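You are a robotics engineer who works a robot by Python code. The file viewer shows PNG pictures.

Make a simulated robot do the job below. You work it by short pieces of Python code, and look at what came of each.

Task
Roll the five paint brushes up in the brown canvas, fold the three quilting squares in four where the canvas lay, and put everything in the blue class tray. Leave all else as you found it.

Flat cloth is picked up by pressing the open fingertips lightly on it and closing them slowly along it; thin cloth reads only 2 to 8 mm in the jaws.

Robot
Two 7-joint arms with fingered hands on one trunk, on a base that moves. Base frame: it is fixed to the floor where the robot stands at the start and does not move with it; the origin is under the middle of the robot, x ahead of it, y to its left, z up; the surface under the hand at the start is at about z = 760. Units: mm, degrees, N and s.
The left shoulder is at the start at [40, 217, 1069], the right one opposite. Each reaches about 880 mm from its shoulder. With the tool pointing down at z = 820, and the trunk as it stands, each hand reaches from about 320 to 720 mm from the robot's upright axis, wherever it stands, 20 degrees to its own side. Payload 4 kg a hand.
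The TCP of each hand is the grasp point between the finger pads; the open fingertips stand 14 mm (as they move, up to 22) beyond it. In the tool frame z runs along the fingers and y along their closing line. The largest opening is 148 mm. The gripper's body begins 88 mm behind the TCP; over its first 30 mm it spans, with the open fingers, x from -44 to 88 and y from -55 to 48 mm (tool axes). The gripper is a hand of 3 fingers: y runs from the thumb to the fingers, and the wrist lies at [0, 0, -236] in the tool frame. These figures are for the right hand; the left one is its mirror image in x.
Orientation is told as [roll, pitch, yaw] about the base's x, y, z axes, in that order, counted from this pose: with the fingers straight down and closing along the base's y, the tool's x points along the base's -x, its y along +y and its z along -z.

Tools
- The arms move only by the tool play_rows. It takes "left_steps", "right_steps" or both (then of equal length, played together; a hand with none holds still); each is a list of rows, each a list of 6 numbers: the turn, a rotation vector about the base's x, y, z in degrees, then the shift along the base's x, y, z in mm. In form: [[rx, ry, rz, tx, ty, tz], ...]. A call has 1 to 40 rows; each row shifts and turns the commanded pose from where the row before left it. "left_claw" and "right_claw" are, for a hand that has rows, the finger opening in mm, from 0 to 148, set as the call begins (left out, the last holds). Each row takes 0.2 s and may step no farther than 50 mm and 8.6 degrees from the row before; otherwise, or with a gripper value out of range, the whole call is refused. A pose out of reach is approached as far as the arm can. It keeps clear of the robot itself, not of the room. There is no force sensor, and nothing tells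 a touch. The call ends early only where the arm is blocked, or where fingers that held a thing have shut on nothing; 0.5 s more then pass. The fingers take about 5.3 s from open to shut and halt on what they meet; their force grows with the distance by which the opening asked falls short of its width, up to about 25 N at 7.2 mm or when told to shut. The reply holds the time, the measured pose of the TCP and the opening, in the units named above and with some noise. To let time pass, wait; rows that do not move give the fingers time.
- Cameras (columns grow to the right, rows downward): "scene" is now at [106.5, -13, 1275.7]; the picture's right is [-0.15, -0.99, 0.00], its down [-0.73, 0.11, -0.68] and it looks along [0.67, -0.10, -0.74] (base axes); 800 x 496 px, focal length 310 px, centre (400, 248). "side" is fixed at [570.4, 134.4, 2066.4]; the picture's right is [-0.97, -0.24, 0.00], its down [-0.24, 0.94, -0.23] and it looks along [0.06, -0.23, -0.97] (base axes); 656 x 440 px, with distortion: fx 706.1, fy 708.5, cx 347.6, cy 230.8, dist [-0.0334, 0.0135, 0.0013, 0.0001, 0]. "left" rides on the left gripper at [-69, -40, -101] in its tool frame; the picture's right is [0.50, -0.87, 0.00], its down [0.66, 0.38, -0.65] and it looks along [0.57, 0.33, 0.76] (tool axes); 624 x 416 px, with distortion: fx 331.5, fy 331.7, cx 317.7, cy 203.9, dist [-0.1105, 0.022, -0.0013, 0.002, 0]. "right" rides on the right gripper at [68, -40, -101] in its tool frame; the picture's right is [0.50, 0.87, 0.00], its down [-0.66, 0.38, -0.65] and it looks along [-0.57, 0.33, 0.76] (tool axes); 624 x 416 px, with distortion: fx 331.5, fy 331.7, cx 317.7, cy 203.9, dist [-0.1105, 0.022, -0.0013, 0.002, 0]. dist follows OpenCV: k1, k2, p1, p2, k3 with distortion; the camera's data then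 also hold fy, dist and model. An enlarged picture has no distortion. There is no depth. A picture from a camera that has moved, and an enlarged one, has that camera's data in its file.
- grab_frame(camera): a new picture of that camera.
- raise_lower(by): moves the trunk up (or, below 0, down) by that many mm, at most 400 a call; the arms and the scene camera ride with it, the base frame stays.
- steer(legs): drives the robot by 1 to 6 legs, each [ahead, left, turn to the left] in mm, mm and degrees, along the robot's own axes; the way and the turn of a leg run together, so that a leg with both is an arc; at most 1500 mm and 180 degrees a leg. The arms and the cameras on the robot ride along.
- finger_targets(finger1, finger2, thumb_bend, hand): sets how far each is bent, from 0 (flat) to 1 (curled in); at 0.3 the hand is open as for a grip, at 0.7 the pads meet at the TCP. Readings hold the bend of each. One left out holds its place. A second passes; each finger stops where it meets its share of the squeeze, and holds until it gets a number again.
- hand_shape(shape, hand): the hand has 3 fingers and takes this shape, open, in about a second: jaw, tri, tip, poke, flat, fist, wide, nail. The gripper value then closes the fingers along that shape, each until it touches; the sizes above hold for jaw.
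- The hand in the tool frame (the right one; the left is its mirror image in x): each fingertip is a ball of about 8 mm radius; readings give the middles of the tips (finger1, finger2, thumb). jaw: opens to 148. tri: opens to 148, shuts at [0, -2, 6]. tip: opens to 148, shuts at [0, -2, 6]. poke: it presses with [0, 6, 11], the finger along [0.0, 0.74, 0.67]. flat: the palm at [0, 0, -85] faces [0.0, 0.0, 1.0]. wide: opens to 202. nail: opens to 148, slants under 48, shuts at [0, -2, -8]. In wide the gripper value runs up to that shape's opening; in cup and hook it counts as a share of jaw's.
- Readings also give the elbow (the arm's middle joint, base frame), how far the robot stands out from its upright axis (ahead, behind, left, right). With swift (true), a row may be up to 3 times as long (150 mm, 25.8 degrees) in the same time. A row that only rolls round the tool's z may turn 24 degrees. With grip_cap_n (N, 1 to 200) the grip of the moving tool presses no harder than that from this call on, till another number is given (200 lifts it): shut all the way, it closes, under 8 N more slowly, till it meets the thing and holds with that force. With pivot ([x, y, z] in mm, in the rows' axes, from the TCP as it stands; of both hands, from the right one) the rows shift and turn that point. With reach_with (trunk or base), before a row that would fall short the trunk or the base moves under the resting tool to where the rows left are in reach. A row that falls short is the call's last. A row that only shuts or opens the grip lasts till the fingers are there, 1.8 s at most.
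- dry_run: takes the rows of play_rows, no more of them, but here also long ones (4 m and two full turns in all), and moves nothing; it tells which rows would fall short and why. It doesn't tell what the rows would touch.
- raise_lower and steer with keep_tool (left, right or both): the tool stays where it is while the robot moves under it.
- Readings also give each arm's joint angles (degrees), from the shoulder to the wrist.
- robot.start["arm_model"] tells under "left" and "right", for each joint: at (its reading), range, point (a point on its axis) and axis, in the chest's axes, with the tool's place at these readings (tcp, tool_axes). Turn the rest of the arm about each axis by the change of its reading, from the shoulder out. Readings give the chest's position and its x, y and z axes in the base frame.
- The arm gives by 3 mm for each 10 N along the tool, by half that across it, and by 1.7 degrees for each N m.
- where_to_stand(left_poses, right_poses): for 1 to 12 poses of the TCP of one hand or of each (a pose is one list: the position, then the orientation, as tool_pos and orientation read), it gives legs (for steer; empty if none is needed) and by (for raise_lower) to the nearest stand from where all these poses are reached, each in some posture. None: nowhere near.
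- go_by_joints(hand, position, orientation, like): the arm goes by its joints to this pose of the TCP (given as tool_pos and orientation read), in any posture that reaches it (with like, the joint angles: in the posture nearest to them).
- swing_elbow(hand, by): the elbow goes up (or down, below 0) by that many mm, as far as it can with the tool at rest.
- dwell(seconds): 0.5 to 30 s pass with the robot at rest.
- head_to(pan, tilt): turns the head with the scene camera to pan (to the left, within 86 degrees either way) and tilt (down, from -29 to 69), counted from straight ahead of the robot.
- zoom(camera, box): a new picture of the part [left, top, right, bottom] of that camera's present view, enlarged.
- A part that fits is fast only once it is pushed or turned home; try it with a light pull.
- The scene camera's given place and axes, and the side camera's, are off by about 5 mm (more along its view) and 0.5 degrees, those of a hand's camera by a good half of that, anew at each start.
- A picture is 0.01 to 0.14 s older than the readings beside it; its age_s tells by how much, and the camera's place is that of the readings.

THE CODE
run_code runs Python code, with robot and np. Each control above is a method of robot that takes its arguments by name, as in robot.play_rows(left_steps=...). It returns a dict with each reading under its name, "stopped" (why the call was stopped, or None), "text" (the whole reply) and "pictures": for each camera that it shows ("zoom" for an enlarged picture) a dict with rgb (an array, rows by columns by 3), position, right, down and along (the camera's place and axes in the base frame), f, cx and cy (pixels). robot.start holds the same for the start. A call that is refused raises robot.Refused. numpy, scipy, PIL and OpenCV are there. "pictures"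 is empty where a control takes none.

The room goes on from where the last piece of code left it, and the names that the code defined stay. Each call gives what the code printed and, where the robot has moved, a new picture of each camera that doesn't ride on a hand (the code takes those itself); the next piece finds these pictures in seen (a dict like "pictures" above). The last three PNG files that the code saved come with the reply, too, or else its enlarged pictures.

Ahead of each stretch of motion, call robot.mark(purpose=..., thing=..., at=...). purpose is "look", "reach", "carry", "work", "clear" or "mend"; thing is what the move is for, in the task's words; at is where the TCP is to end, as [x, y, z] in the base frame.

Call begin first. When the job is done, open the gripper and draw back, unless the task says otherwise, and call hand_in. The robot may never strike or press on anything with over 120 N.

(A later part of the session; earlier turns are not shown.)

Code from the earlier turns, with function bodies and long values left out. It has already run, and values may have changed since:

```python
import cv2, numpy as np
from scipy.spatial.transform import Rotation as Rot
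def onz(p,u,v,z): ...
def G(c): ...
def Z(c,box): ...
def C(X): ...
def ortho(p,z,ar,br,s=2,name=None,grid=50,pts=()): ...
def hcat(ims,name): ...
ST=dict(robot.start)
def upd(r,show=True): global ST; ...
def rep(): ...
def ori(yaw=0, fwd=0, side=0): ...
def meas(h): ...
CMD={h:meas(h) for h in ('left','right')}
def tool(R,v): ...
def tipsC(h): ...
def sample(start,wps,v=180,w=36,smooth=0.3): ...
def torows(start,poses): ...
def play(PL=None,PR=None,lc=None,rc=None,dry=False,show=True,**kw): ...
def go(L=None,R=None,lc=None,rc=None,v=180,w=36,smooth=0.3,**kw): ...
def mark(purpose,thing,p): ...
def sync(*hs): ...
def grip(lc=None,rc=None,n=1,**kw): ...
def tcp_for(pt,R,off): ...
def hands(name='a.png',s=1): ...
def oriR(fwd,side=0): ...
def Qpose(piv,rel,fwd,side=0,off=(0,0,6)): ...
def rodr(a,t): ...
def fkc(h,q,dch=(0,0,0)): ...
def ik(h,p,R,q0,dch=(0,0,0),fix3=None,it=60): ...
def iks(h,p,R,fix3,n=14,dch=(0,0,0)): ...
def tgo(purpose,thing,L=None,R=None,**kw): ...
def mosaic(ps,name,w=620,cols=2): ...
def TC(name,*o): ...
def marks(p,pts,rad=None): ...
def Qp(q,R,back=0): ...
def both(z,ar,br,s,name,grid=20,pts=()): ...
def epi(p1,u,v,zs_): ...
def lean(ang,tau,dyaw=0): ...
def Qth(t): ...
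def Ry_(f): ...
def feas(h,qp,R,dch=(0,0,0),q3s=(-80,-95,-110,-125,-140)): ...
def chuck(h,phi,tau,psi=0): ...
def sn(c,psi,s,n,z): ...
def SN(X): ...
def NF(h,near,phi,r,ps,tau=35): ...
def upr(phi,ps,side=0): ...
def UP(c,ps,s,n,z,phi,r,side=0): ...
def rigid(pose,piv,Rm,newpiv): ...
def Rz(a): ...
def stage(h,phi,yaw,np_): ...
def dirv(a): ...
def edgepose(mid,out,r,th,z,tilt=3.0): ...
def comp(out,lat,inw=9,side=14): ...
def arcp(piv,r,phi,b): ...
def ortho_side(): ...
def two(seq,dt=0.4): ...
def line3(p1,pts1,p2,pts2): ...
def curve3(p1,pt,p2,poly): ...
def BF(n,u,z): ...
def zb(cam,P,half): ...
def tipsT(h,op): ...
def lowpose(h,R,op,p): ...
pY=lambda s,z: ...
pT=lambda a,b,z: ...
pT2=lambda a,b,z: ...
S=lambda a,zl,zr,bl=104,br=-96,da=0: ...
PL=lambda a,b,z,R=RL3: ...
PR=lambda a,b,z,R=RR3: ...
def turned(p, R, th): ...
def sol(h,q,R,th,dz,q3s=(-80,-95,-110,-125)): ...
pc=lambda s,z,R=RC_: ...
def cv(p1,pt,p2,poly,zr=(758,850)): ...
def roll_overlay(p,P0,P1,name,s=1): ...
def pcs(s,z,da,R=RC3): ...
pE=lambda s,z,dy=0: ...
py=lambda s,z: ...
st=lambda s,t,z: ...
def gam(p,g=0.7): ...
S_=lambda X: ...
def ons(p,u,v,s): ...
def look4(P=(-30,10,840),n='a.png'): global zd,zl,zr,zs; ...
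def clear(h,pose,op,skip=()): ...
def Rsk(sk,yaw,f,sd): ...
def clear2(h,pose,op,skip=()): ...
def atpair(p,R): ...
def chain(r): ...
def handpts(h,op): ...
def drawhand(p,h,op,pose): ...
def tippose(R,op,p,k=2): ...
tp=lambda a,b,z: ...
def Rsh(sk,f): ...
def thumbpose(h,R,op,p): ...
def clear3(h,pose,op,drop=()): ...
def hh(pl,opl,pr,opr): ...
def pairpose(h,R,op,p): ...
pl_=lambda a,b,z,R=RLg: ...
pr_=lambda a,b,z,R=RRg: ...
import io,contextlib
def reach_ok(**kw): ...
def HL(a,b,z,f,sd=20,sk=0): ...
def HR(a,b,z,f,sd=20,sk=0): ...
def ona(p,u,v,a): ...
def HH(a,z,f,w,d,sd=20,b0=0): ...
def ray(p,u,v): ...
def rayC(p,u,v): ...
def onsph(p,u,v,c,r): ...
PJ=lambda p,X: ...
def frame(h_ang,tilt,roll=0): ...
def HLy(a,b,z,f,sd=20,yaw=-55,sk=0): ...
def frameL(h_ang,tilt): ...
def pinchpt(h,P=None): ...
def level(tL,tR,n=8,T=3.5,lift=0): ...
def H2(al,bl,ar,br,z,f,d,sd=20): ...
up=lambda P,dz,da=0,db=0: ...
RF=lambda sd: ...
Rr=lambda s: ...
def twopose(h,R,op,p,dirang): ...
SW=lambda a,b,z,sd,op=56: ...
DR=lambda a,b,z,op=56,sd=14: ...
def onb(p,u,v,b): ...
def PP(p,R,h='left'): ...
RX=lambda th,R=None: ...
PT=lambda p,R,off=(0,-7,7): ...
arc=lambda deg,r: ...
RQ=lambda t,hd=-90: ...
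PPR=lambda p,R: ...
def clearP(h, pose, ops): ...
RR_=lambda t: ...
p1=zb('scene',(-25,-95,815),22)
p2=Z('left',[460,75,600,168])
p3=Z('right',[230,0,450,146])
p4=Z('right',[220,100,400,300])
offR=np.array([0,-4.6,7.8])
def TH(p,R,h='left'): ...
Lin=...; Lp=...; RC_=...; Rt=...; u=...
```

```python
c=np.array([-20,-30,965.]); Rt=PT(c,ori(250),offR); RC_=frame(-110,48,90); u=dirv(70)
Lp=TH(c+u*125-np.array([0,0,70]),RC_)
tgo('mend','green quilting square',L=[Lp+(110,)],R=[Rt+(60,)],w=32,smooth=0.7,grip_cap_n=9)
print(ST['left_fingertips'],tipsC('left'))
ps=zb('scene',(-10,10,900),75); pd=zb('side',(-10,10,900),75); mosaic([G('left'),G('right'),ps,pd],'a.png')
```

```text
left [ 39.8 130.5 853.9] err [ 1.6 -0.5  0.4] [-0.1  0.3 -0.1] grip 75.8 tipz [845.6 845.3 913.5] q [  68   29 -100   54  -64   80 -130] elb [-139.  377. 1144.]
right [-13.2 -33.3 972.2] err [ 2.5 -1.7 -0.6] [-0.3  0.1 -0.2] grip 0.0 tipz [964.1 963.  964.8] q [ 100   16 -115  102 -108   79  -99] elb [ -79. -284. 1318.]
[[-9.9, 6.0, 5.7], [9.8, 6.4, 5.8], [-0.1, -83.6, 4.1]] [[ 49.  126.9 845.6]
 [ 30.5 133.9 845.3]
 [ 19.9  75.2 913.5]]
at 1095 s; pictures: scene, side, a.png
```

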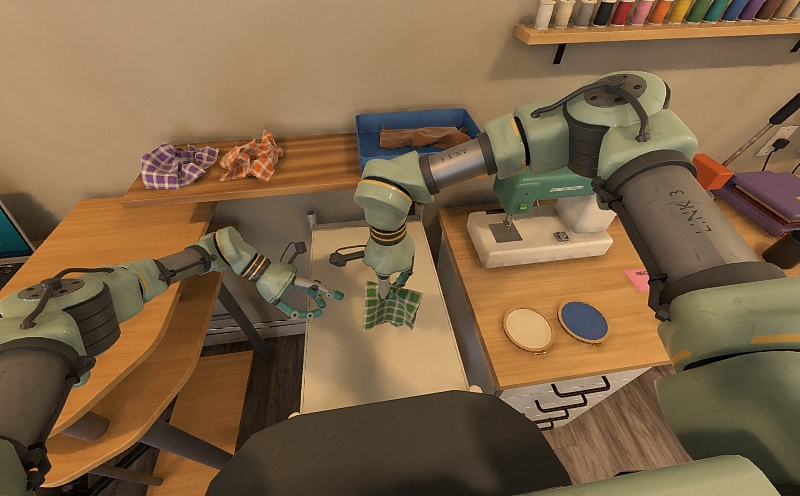

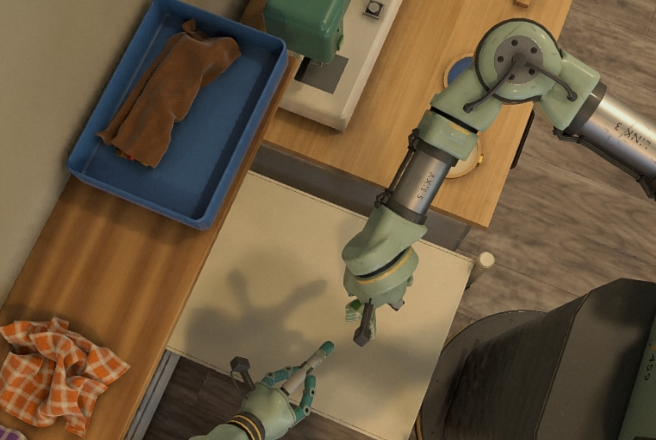

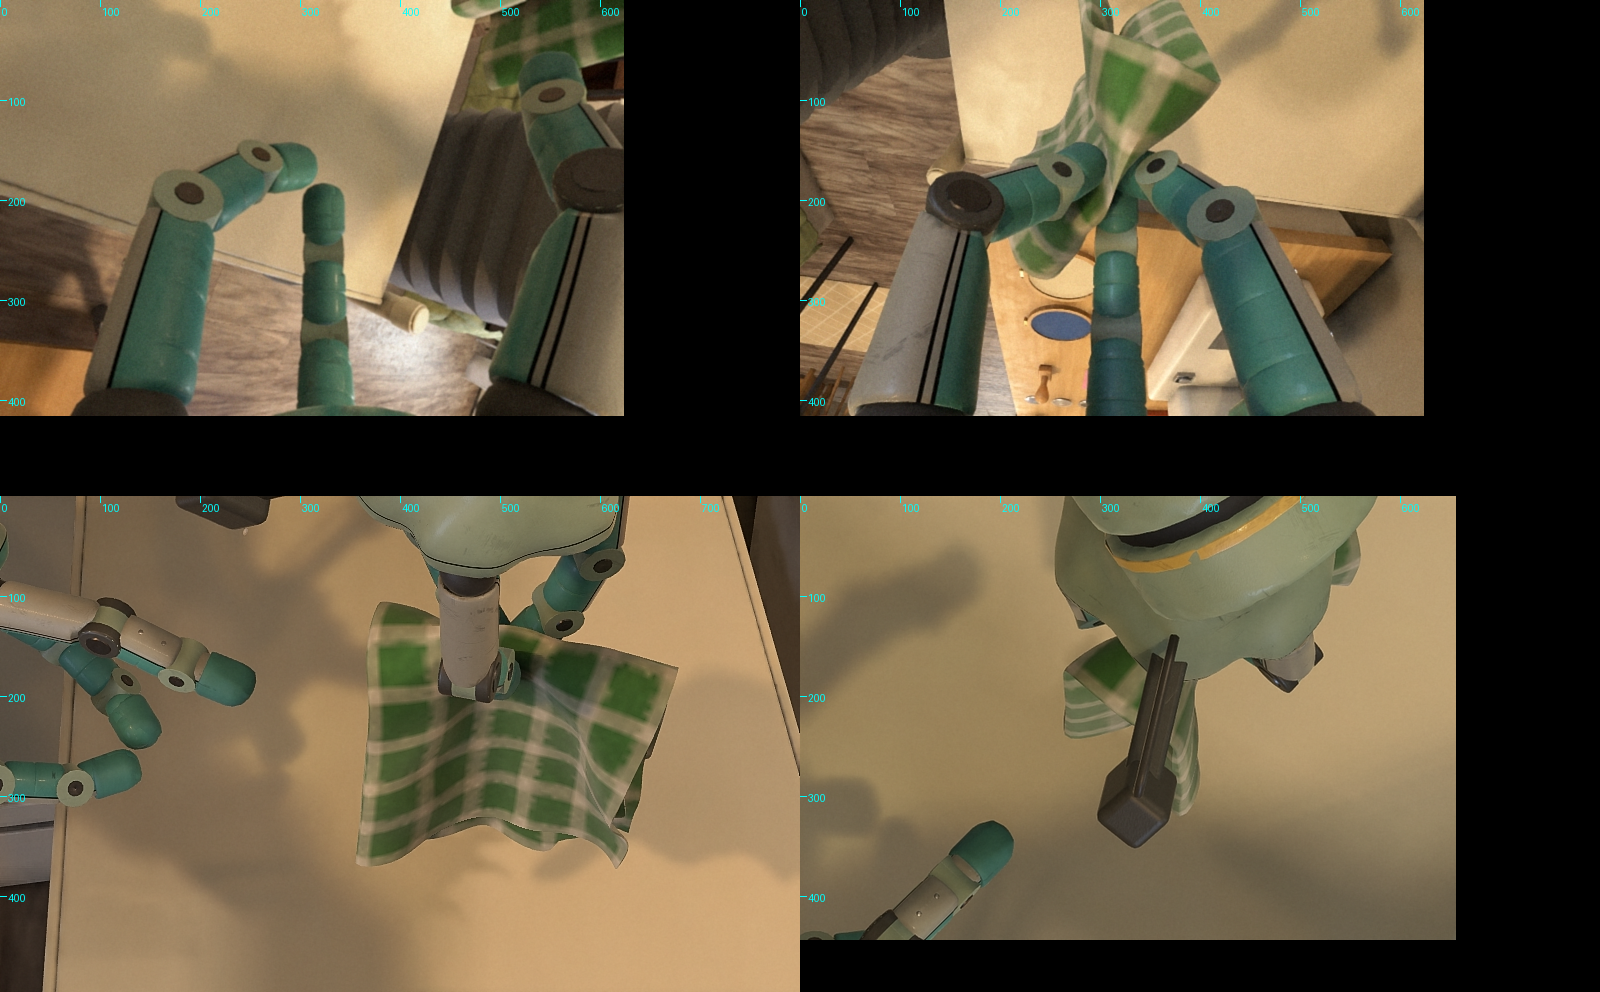

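```python
pl=G('left'); pr=G('right')
TC('flap corner',(ps,360,365),(pd,385,318)); TC('flap corner L',(pl,488,88),(pd,385,318))
TC('base corner',(pl,453,12),(pd,266,240))
TC('apex',(ps,382,108),(pd,268,172),(pr,420,80))
for z in (860,870): print('near corner',C(onz(ps,617,370,z)))
TC('near spine end',(ps,678,172),(pd,553,85))
for z in (865,875): print('bottom mid',C(onz(ps,490,320,z)))
```

```text
flap corner [-42.5  31.3 869.7] [0.7, 0.7]
flap corner L [-42.8  31.7 865.6] [0.2, 0.2]
base corner [ 10.3  22.7 863.7] [1.5, 1.5]
apex [ 15.4  10.5 960.9] [1.0, 1.8, 1.6]
near corner [-53.  -72.9 860. ]
near corner [-58.2 -71.8 870. ]
near spine end [ -65.4  -69.3 1013.5] [18.2, 18.2]
bottom mid [-26.3 -23.6 865. ]
bottom mid [-32.  -23.3 875. ]
at 1095 s; pictures: none, as the robot has not moved
```

```python
RC_=frame(-107,54,90)
Lp=[TH((-6,62,897),RC_)+(50,),TH((-14,25,897),RC_)+(45,),TH((-24,-18,901),RC_)+(45,),TH((-38,-47,903),RC_)+(40,)]
Lq=[TH((-48,-62,880),RC_)+(35,),TH((-54,-72,850),RC_)+(35,),TH((-52,-66,835),RC_)+(35,)]
print([hh(p[:2],150,CMD['right'],0) for p in Lp+Lq],[clearP('left',p,('cart',)) for p in Lq],reach_ok(L=Lp+Lq))
```

```text
[96, 70, 50, 40, 60, 82, 96] [[38], [8], [-7]] True
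at 1095 s; pictures: scene, side
```

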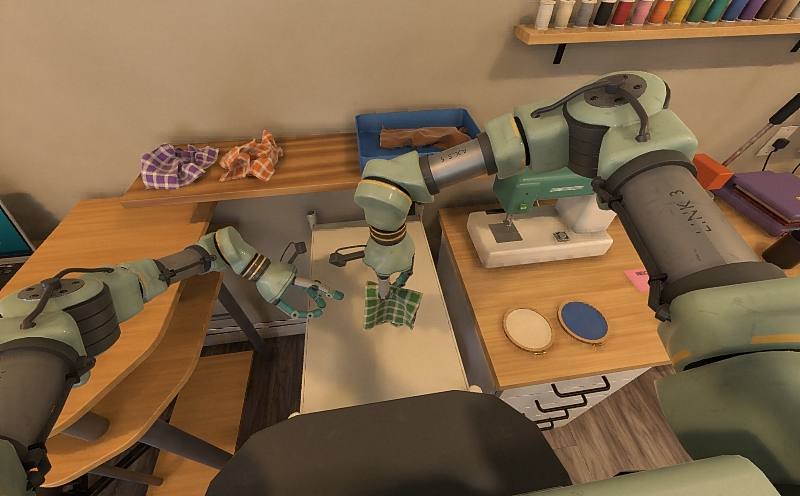

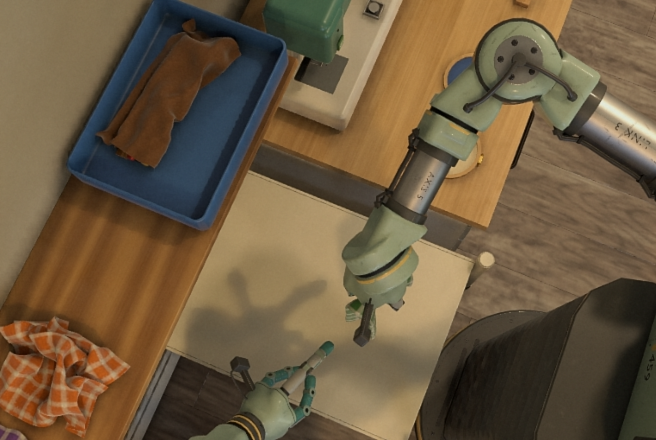

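```python
tgo('mend','green quilting square',L=Lp,smooth=0.3)
ps=zb('scene',(-20,-20,900),65); pd=zb('side',(-20,-20,900),75); mosaic([G('left'),G('right'),ps,pd],'a.png')
```

```text
left [-20.9   2.1 838.1] err [ 1.9 -1.1  0.3] [ 0.1 -0.1 -0.2] grip 75.8 tipz [829.9 829.5 903.2] q [  63   26  -98   73  -60   56 -109] elb [-145.  359. 1110.]
at 1099 s; pictures: scene, side, a.png
```

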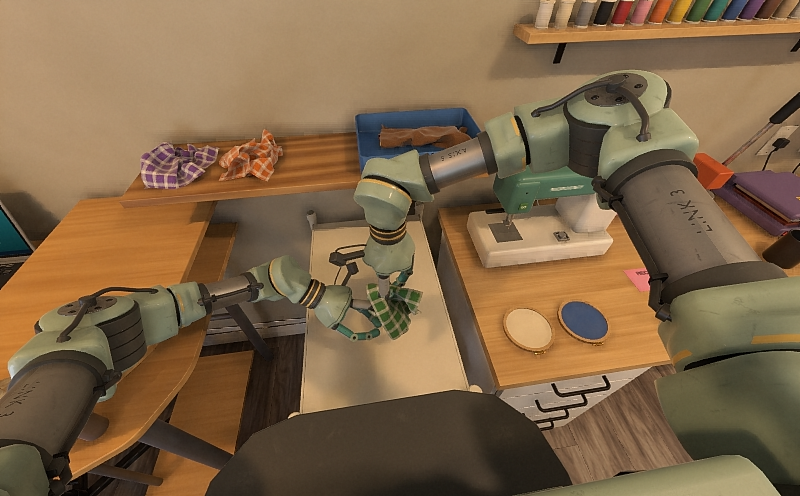

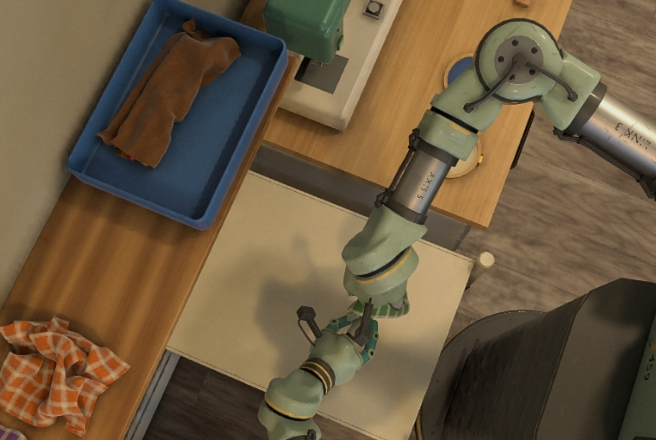

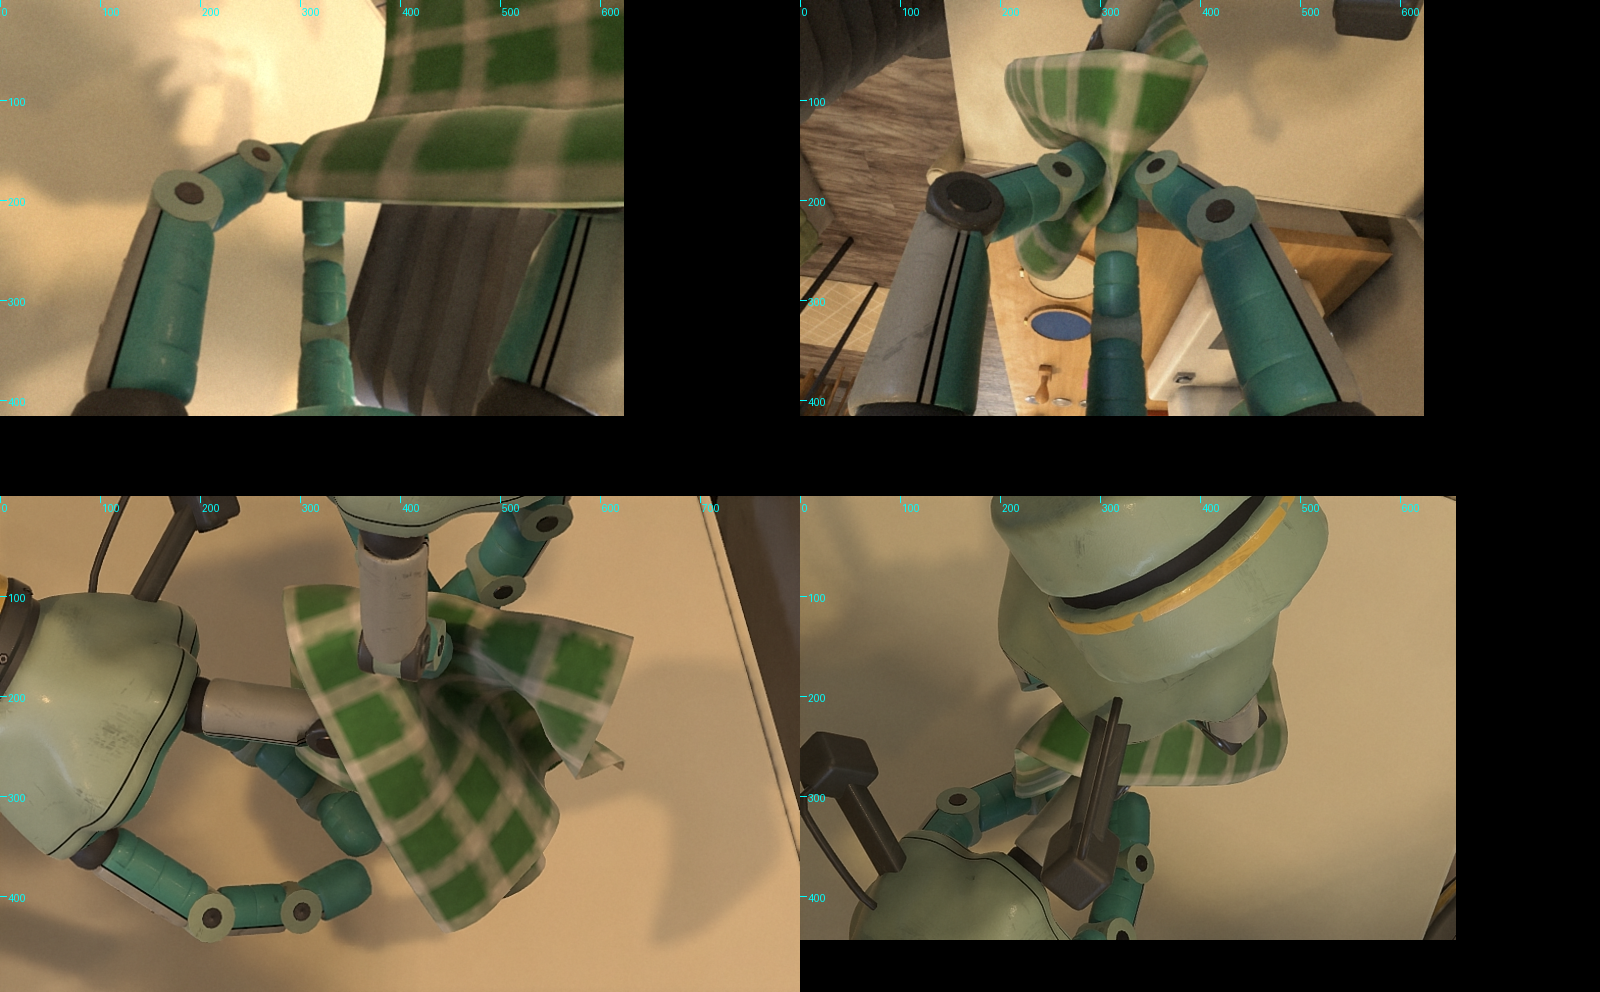

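```python
Lq=[TH((-46,-58,880),RC_)+(30,),TH((-48,-62,852),RC_)+(30,),('wait',0.3),TH((-20,40,852),RC_)+(90,),TH((10,130,880),RC_)+(110,)]
Rq=[('wait',1.0),up(CMD['right'],30)+(30,)]
tgo('mend','green quilting square',L=Lq,R=Rq,smooth=0.3,grip_cap_n=9)
ps=zb('scene',(-20,-30,930),55); pd=zb('side',(-20,-20,930),75); mosaic([G('left'),G('right'),ps,pd],'a.png')
```

```text
left [ 28.3 180.4 814.8] err [3.1 0.2 0. ] [ 0.1 -0.1 -0.1] grip 75.8 tipz [806.6 806.2 879.9] q [  61   30  -96   40  -62   90 -147] elb [-156.  377. 1107.]
right [ -13.3  -32.8 1002.7] err [ 2.3 -1.2 -0.1] [-0.3  0.1 -0.2] grip 0.0 tipz [994.6 993.5 995.3] q [ 103   17 -113  102 -105   82 -101] elb [ -83. -287. 1338.]
at 1105 s; pictures: scene, side, a.png
```

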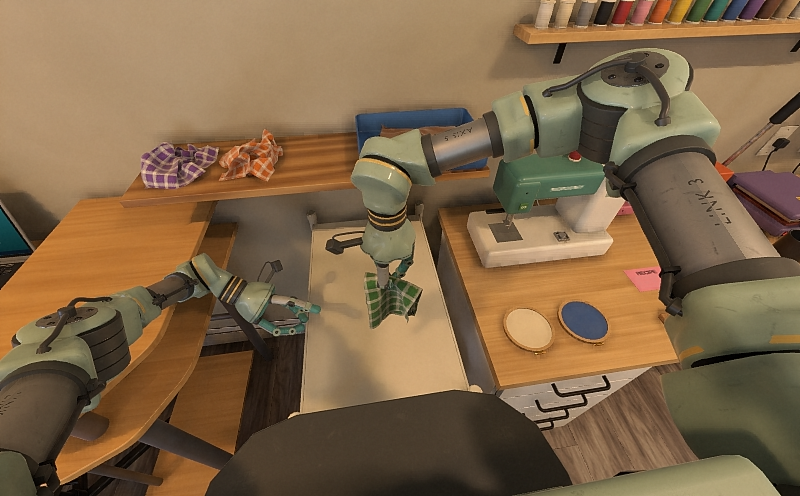

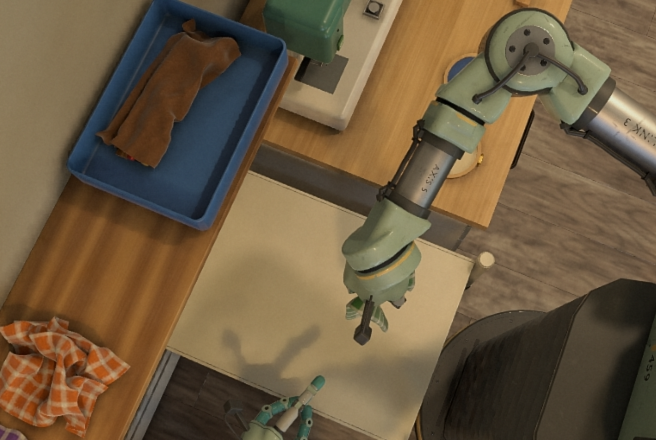

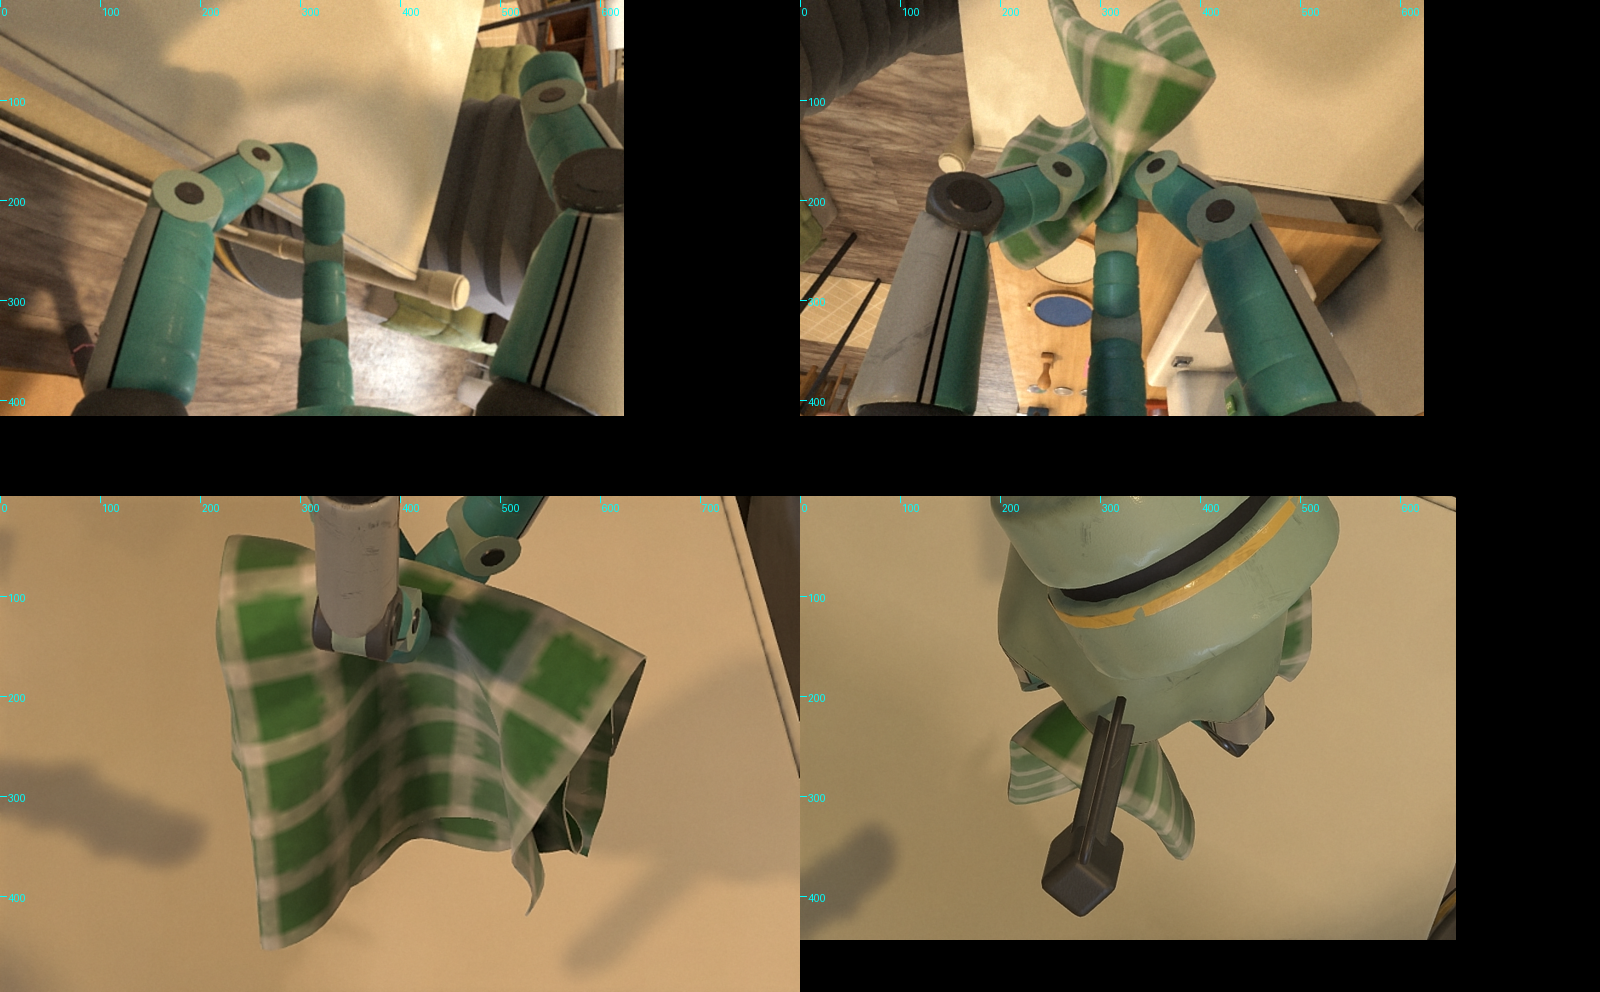

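```python
pd=zb('side',(340,-145,1070),135); im=ortho(pd,1065,(220,480),(-320,30),2.6,grid=20); hcat([im],'a.png')
```

```text
at 1105 s; pictures: a.png
```

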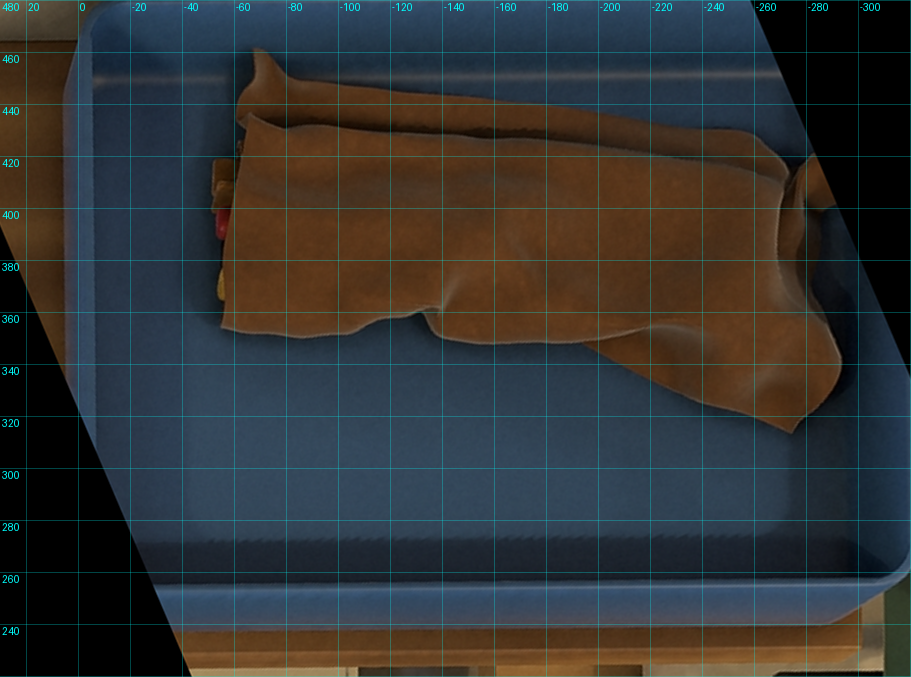

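```python
Rt=PT((105,10,1190),ori(180,8),offR); Lw=Qp((-50,290,1070),ori(60,5,-15))
tgo('carry','green quilting square',L=[Qp((0,230,930),frame(-80,30,90))+(130,),Lw+(130,)],R=[Rt+(90,)],lc=20,w=30,smooth=0.6,grip_cap_n=9)
mark('carry','green quilting square',Rt[0])
r=upd(robot.steer(legs=[[0,0,33]],keep_tool='right'),False); print(r['stopped'],ST['robot x, y, heading'])
for h in ('left','right'): 
    print(h,meas(h)[0],CMD[h][0]); CMD[h]=meas(h)
print(ST['right_joint angles'])
```

```text
left [ -48.9  291.1 1076.1] err [ 1.6 -0.4  0.3] [-0.1  0.1 -0.3] grip 20.2 tipz [1065.1 1071.9 1074.1] q [ 117   64 -118  117  -97   80   -7] elb [-278.  538. 1340.]
right [ 106.5    4.9 1196.8] err [ 2.6 -0.5 -0.9] [-0.1  0.3 -0.2] grip 0.0 tipz [1189.5 1186.9 1189.4] q [ 117    6 -108   66  -98  101  -64] elb [-104. -216. 1428.]
None [115.8, 53.3, 25.5]
left [-279.6  480.  1076.7] [ -50.5  291.6 1075.8]
right [ 105.5    9.1 1197.4] [ 103.9    5.4 1197.7]
[130.7, 51.2, -118.5, 102.6, -106.9, 106.3, -44.5]
at 1114 s; pictures: scene, side
```

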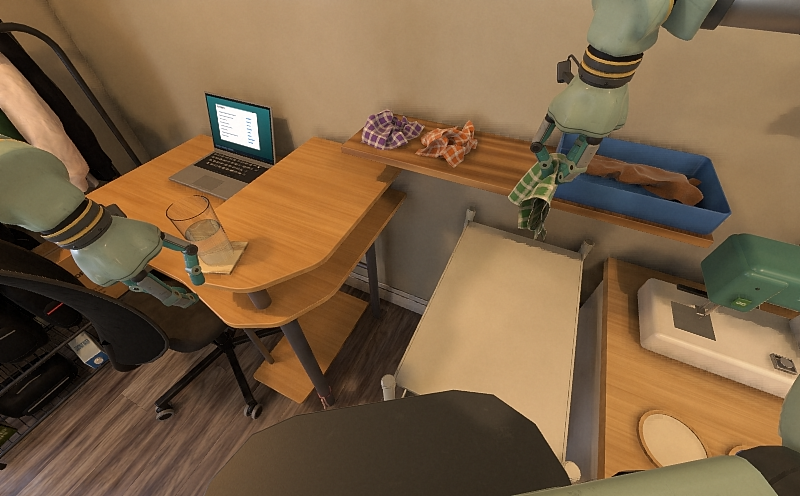

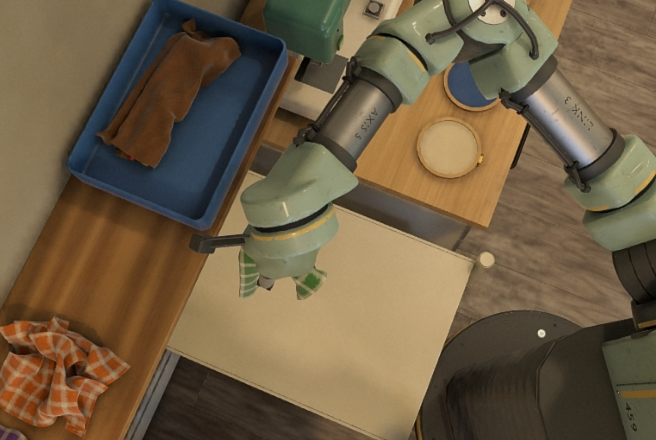

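```python
S0=G('scene'); print('glass',[C(onz(S0,218,255,z)).round() for z in (860,900)])
Ro=lambda t,f=6: Rot.from_euler('y',-f,degrees=True)*frame(90,t,90)
pre=[PT((250,55,1200),Ro(0),offR)+(110,),PT((304,62,1192),Ro(0),offR)+(70,),PT((305,58,1180),Ro(2),offR)+(30,)]
drag=[PT((305,0,1165),Ro(10),offR),PT((305,-55,1135),Ro(20),offR),PT((305,-110,1105),Ro(28),offR),PT((305,-160,1088),Ro(32),offR),PT((305,-205,1080),Ro(32),offR)]
print([clear3('right',p,0)[:2] for p in pre+drag],reach_ok(R=pre+drag))
tgo('carry','green quilting square',R=pre,smooth=0.7,grip_cap_n=9)
ps=zb('scene',(305,30,1130),60); pd=zb('side',(305,30,1130),80); mosaic([G('right'),ps,pd],'a.png')
```

```text
glass [array([-109.,  728.,  860.]), array([-127.,  684.,  900.])]
[(87, 'front'), (75, 'wall'), (70, 'left'), (43, 'left'), (39, 'front'), (16, 'front'), (13, 'front'), (7, 'floor')] False
right hand would fall short: row 13 (row 13: the arm is stretched; short by 6.0 mm and 0.0 degrees; the last pose is in reach with the trunk moved by 50.0 mm; with reach_with the robot looks for a place from which the rows are in reach)
right fingertips at the last pose, as now bent (base frame): [[905.0, -15.0, 1180.0], [895.0, -14.0, 1178.0], [902.0, 1.0, 1181.0]]
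Traceback (most recent call last):
  File "code410", line 6, in <module>
    tgo('carry','green quilting square',R=pre,smooth=0.7,grip_cap_n=9)
    ~~~^^^^^^^^^^^^^^^^^^^^^^^^^^^^^^^^^^^^^^^^^^^^^^^^^^^^^^^^^^^^^^^
  File "code32", line 8, in tgo
    if 'every row' not in r['text']: print(r['text']); raise RuntimeError('short')
                                                       ^^^^^^^^^^^^^^^^^^^^^^^^^^^
RuntimeError: short
at 1114 s; pictures: scene, side
```

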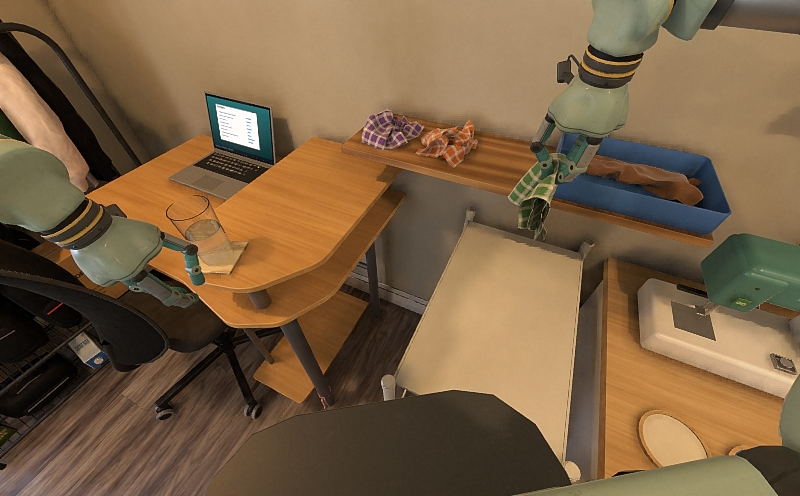

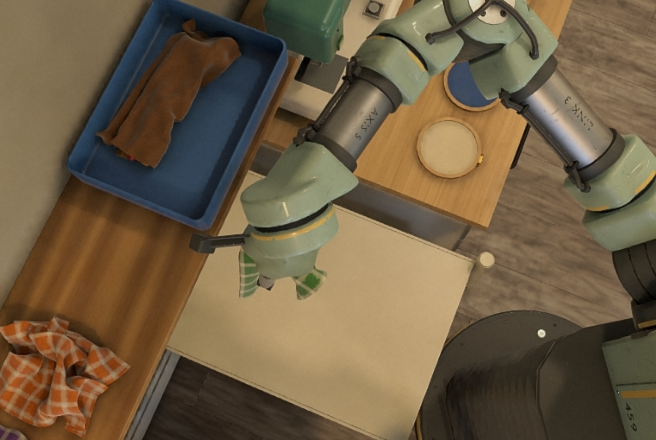

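```python
pre=[PT((250,52,1198),Ro(6,11),offR)+(110,),PT((303,60,1190),Ro(9,12),offR)+(70,),PT((305,56,1180),Ro(10,12),offR)+(30,)]
drag=[PT((305,0,1165),Ro(15,9),offR),PT((305,-55,1135),Ro(22,6),offR),PT((305,-110,1105),Ro(28,4),offR),PT((305,-160,1088),Ro(32,3),offR),PT((305,-205,1080),Ro(32,3),offR)]
print([clear3('right',p,0)[:2] for p in pre+drag],reach_ok(R=pre+drag))
tgo('carry','green quilting square',R=pre,smooth=0.7,grip_cap_n=9)
ps=zb('scene',(305,30,1130),60); pd=zb('side',(305,30,1130),80); mosaic([G('right'),ps,pd],'a.png')
```

```text
[(82, 'front'), (78, 'left'), (67, 'left'), (42, 'left'), (38, 'front'), (17, 'front'), (14, 'front'), (7, 'floor')] True
right [ 303.4   50.7 1186.8] err [-0.2  0.6  0.1] [-0.1 -0.2 -0.2] grip 0.0 tipz [1179.8 1176.3 1181.7] q [ 113   37 -114   48 -100   95  -77] elb [  25. -157. 1381.]
at 1118 s; pictures: scene, side, a.png
```

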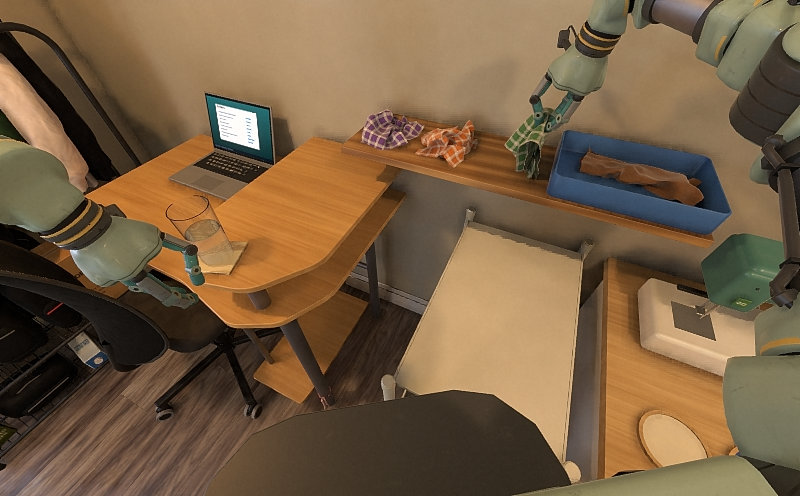

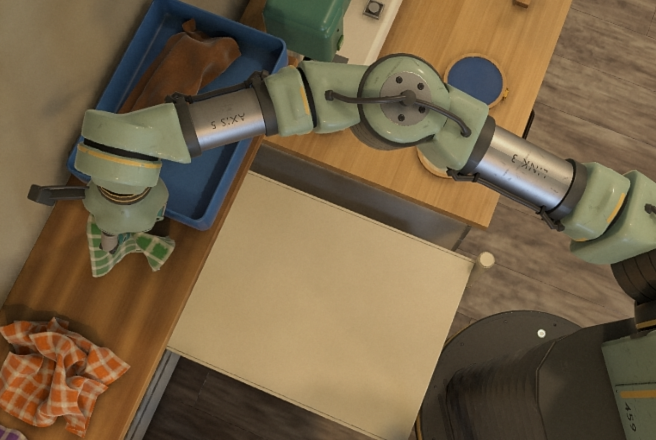

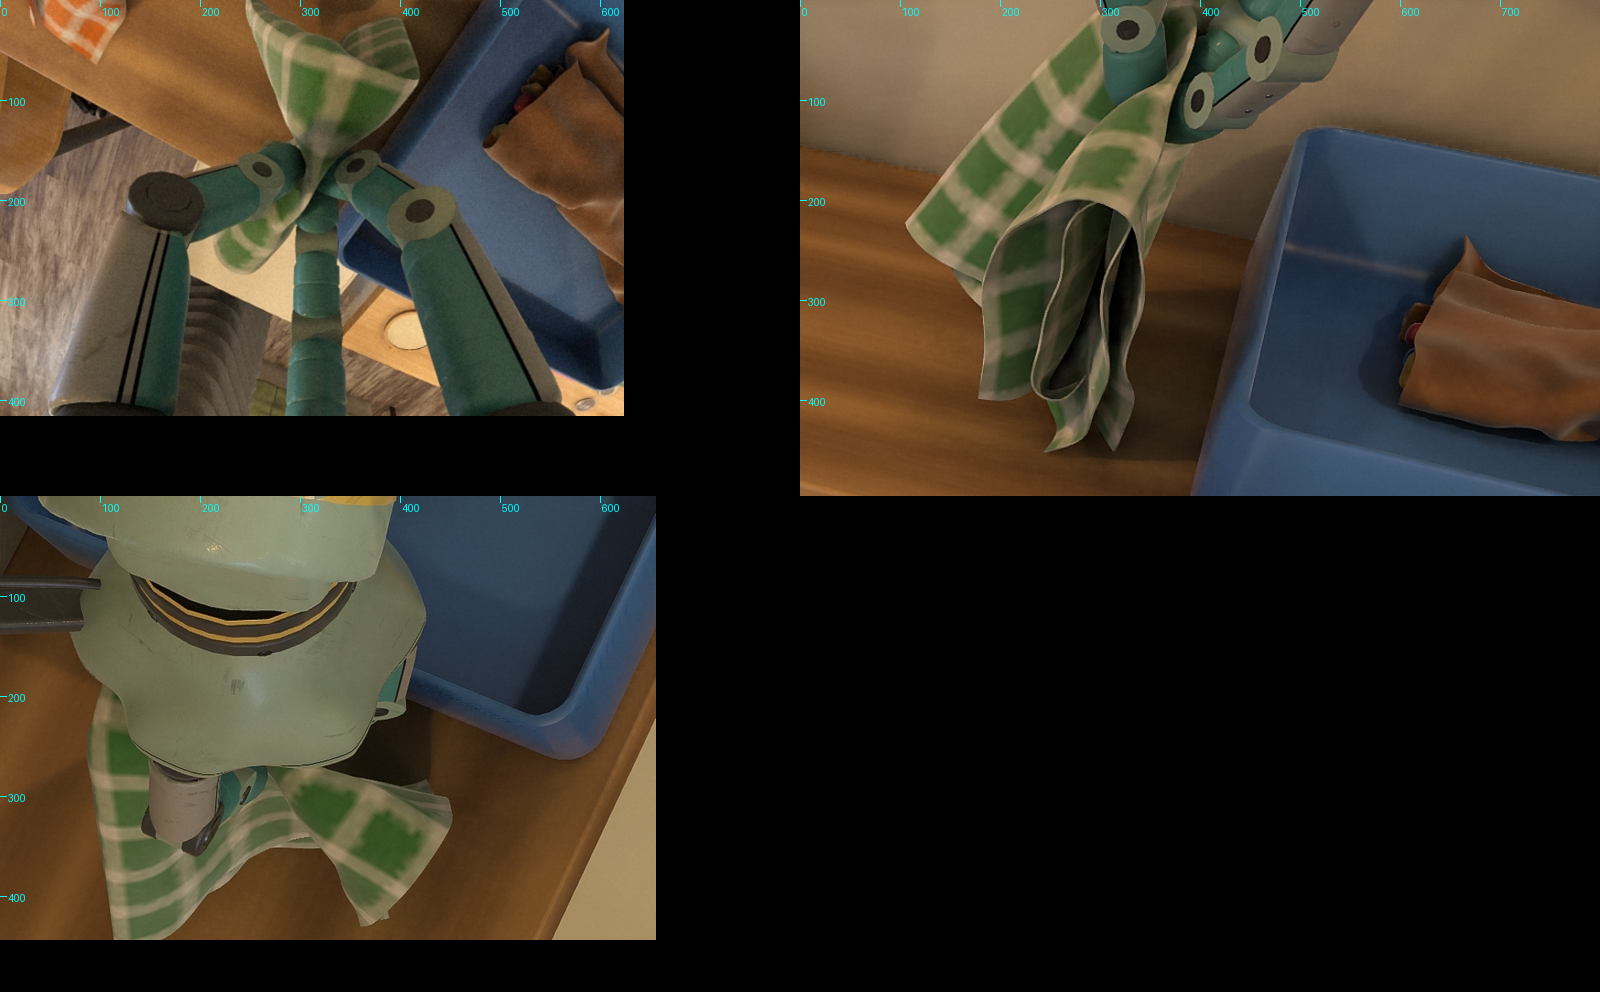

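```python
Rz=lambda d,R: Rot.from_euler('z',d,degrees=True)*R
drag=[PT((307,0,1165),Rz(8,Ro(15,9)),offR)+(70,),PT((308,-55,1138),Rz(10,Ro(22,6)),offR)+(70,),PT((308,-105,1108),Rz(10,Ro(28,4)),offR)+(70,),PT((308,-150,1092),Rz(8,Ro(32,3)),offR)+(60,)]
print([clear3('right',p,0)[:2] for p in drag])
tgo('carry','green quilting square',R=drag,smooth=0.4,grip_cap_n=9)
ps=zb('scene',(305,-90,1080),75); pd=zb('side',(305,-90,1080),90); mosaic([G('right'),ps,pd],'a.png')
```

```text
[(42, 'left'), (46, 'front'), (28, 'front'), (19, 'floor')]
right hand would fall short: row 18 (row 18: the arm is stretched; short by 9.0 mm and 1.0 degrees; no clear posture reaches the last pose from here; it does with the base 100.0 mm ahead and 0.0 to the left; it does with the tool turned by [0.0, -13.0, -8.0] degrees about the base axes; with reach_with the robot looks for a place from which the rows are in reach)
right fingertips at the last pose, as now bent (base frame): [[876.0, -219.0, 1089.0], [866.0, -219.0, 1087.0], [871.0, -207.0, 1097.0]]
Traceback (most recent call last):
  File "code412", line 4, in <module>
    tgo('carry','green quilting square',R=drag,smooth=0.4,grip_cap_n=9)
    ~~~^^^^^^^^^^^^^^^^^^^^^^^^^^^^^^^^^^^^^^^^^^^^^^^^^^^^^^^^^^^^^^^^
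  File "code32", line 8, in tgo
    if 'every row' not in r['text']: print(r['text']); raise RuntimeError('short')
                                                       ^^^^^^^^^^^^^^^^^^^^^^^^^^^
RuntimeError: short
at 1118 s; pictures: scene, side
```

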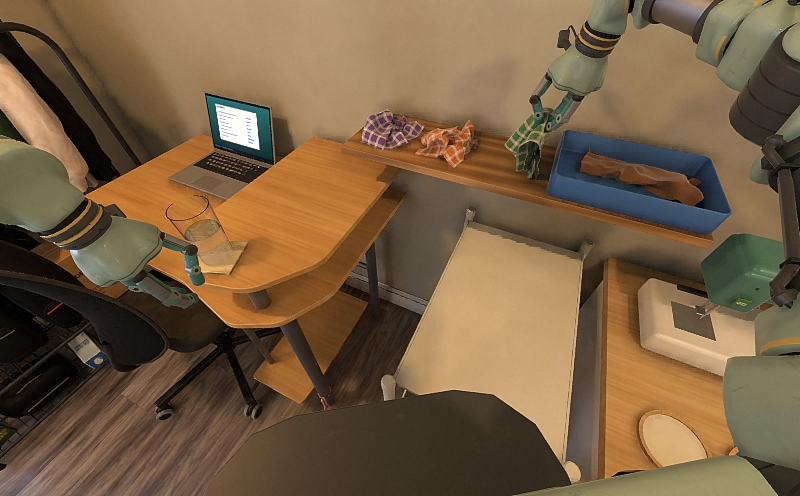

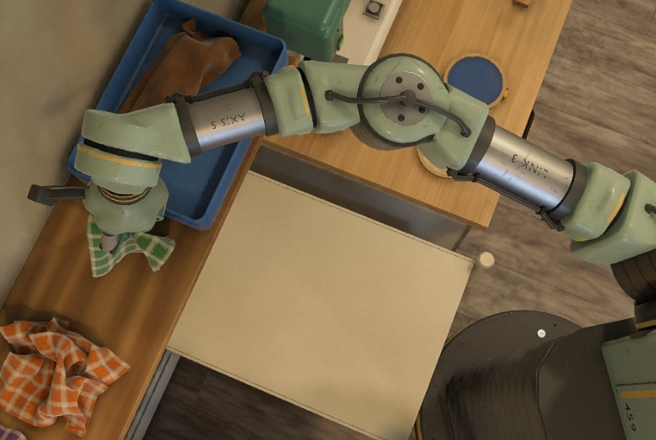

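```python
Ro=lambda t,f=6,ro=0: Rot.from_euler('y',-f,degrees=True)*frame(90,t,90+ro)
drag=[PT((307,0,1165),Ro(15,10,8),offR)+(70,),PT((308,-55,1138),Ro(22,8,10),offR)+(70,),PT((308,-105,1108),Ro(28,6,10),offR)+(70,),PT((308,-150,1092),Ro(32,5,8),offR)+(60,)]
print([clear3('right',p,0)[:2] for p in drag])
tgo('carry','green quilting square',R=drag,smooth=0.4,grip_cap_n=9)
ps=zb('scene',(305,-90,1080),75); pd=zb('side',(305,-90,1080),90); mosaic([G('right'),ps,pd],'a.png')
```

```text
[(42, 'left'), (43, 'front'), (23, 'front'), (19, 'floor')]
right [ 307.9 -157.5 1096.7] err [-0.3  0.5  0.5] [-0.1 -0.   0.1] grip 0.0 tipz [1089.7 1086.7 1096.4] q [ 100   64 -105   41  -81   95 -120] elb [   7. -309. 1296.]
at 1123 s; pictures: scene, side, a.png
```

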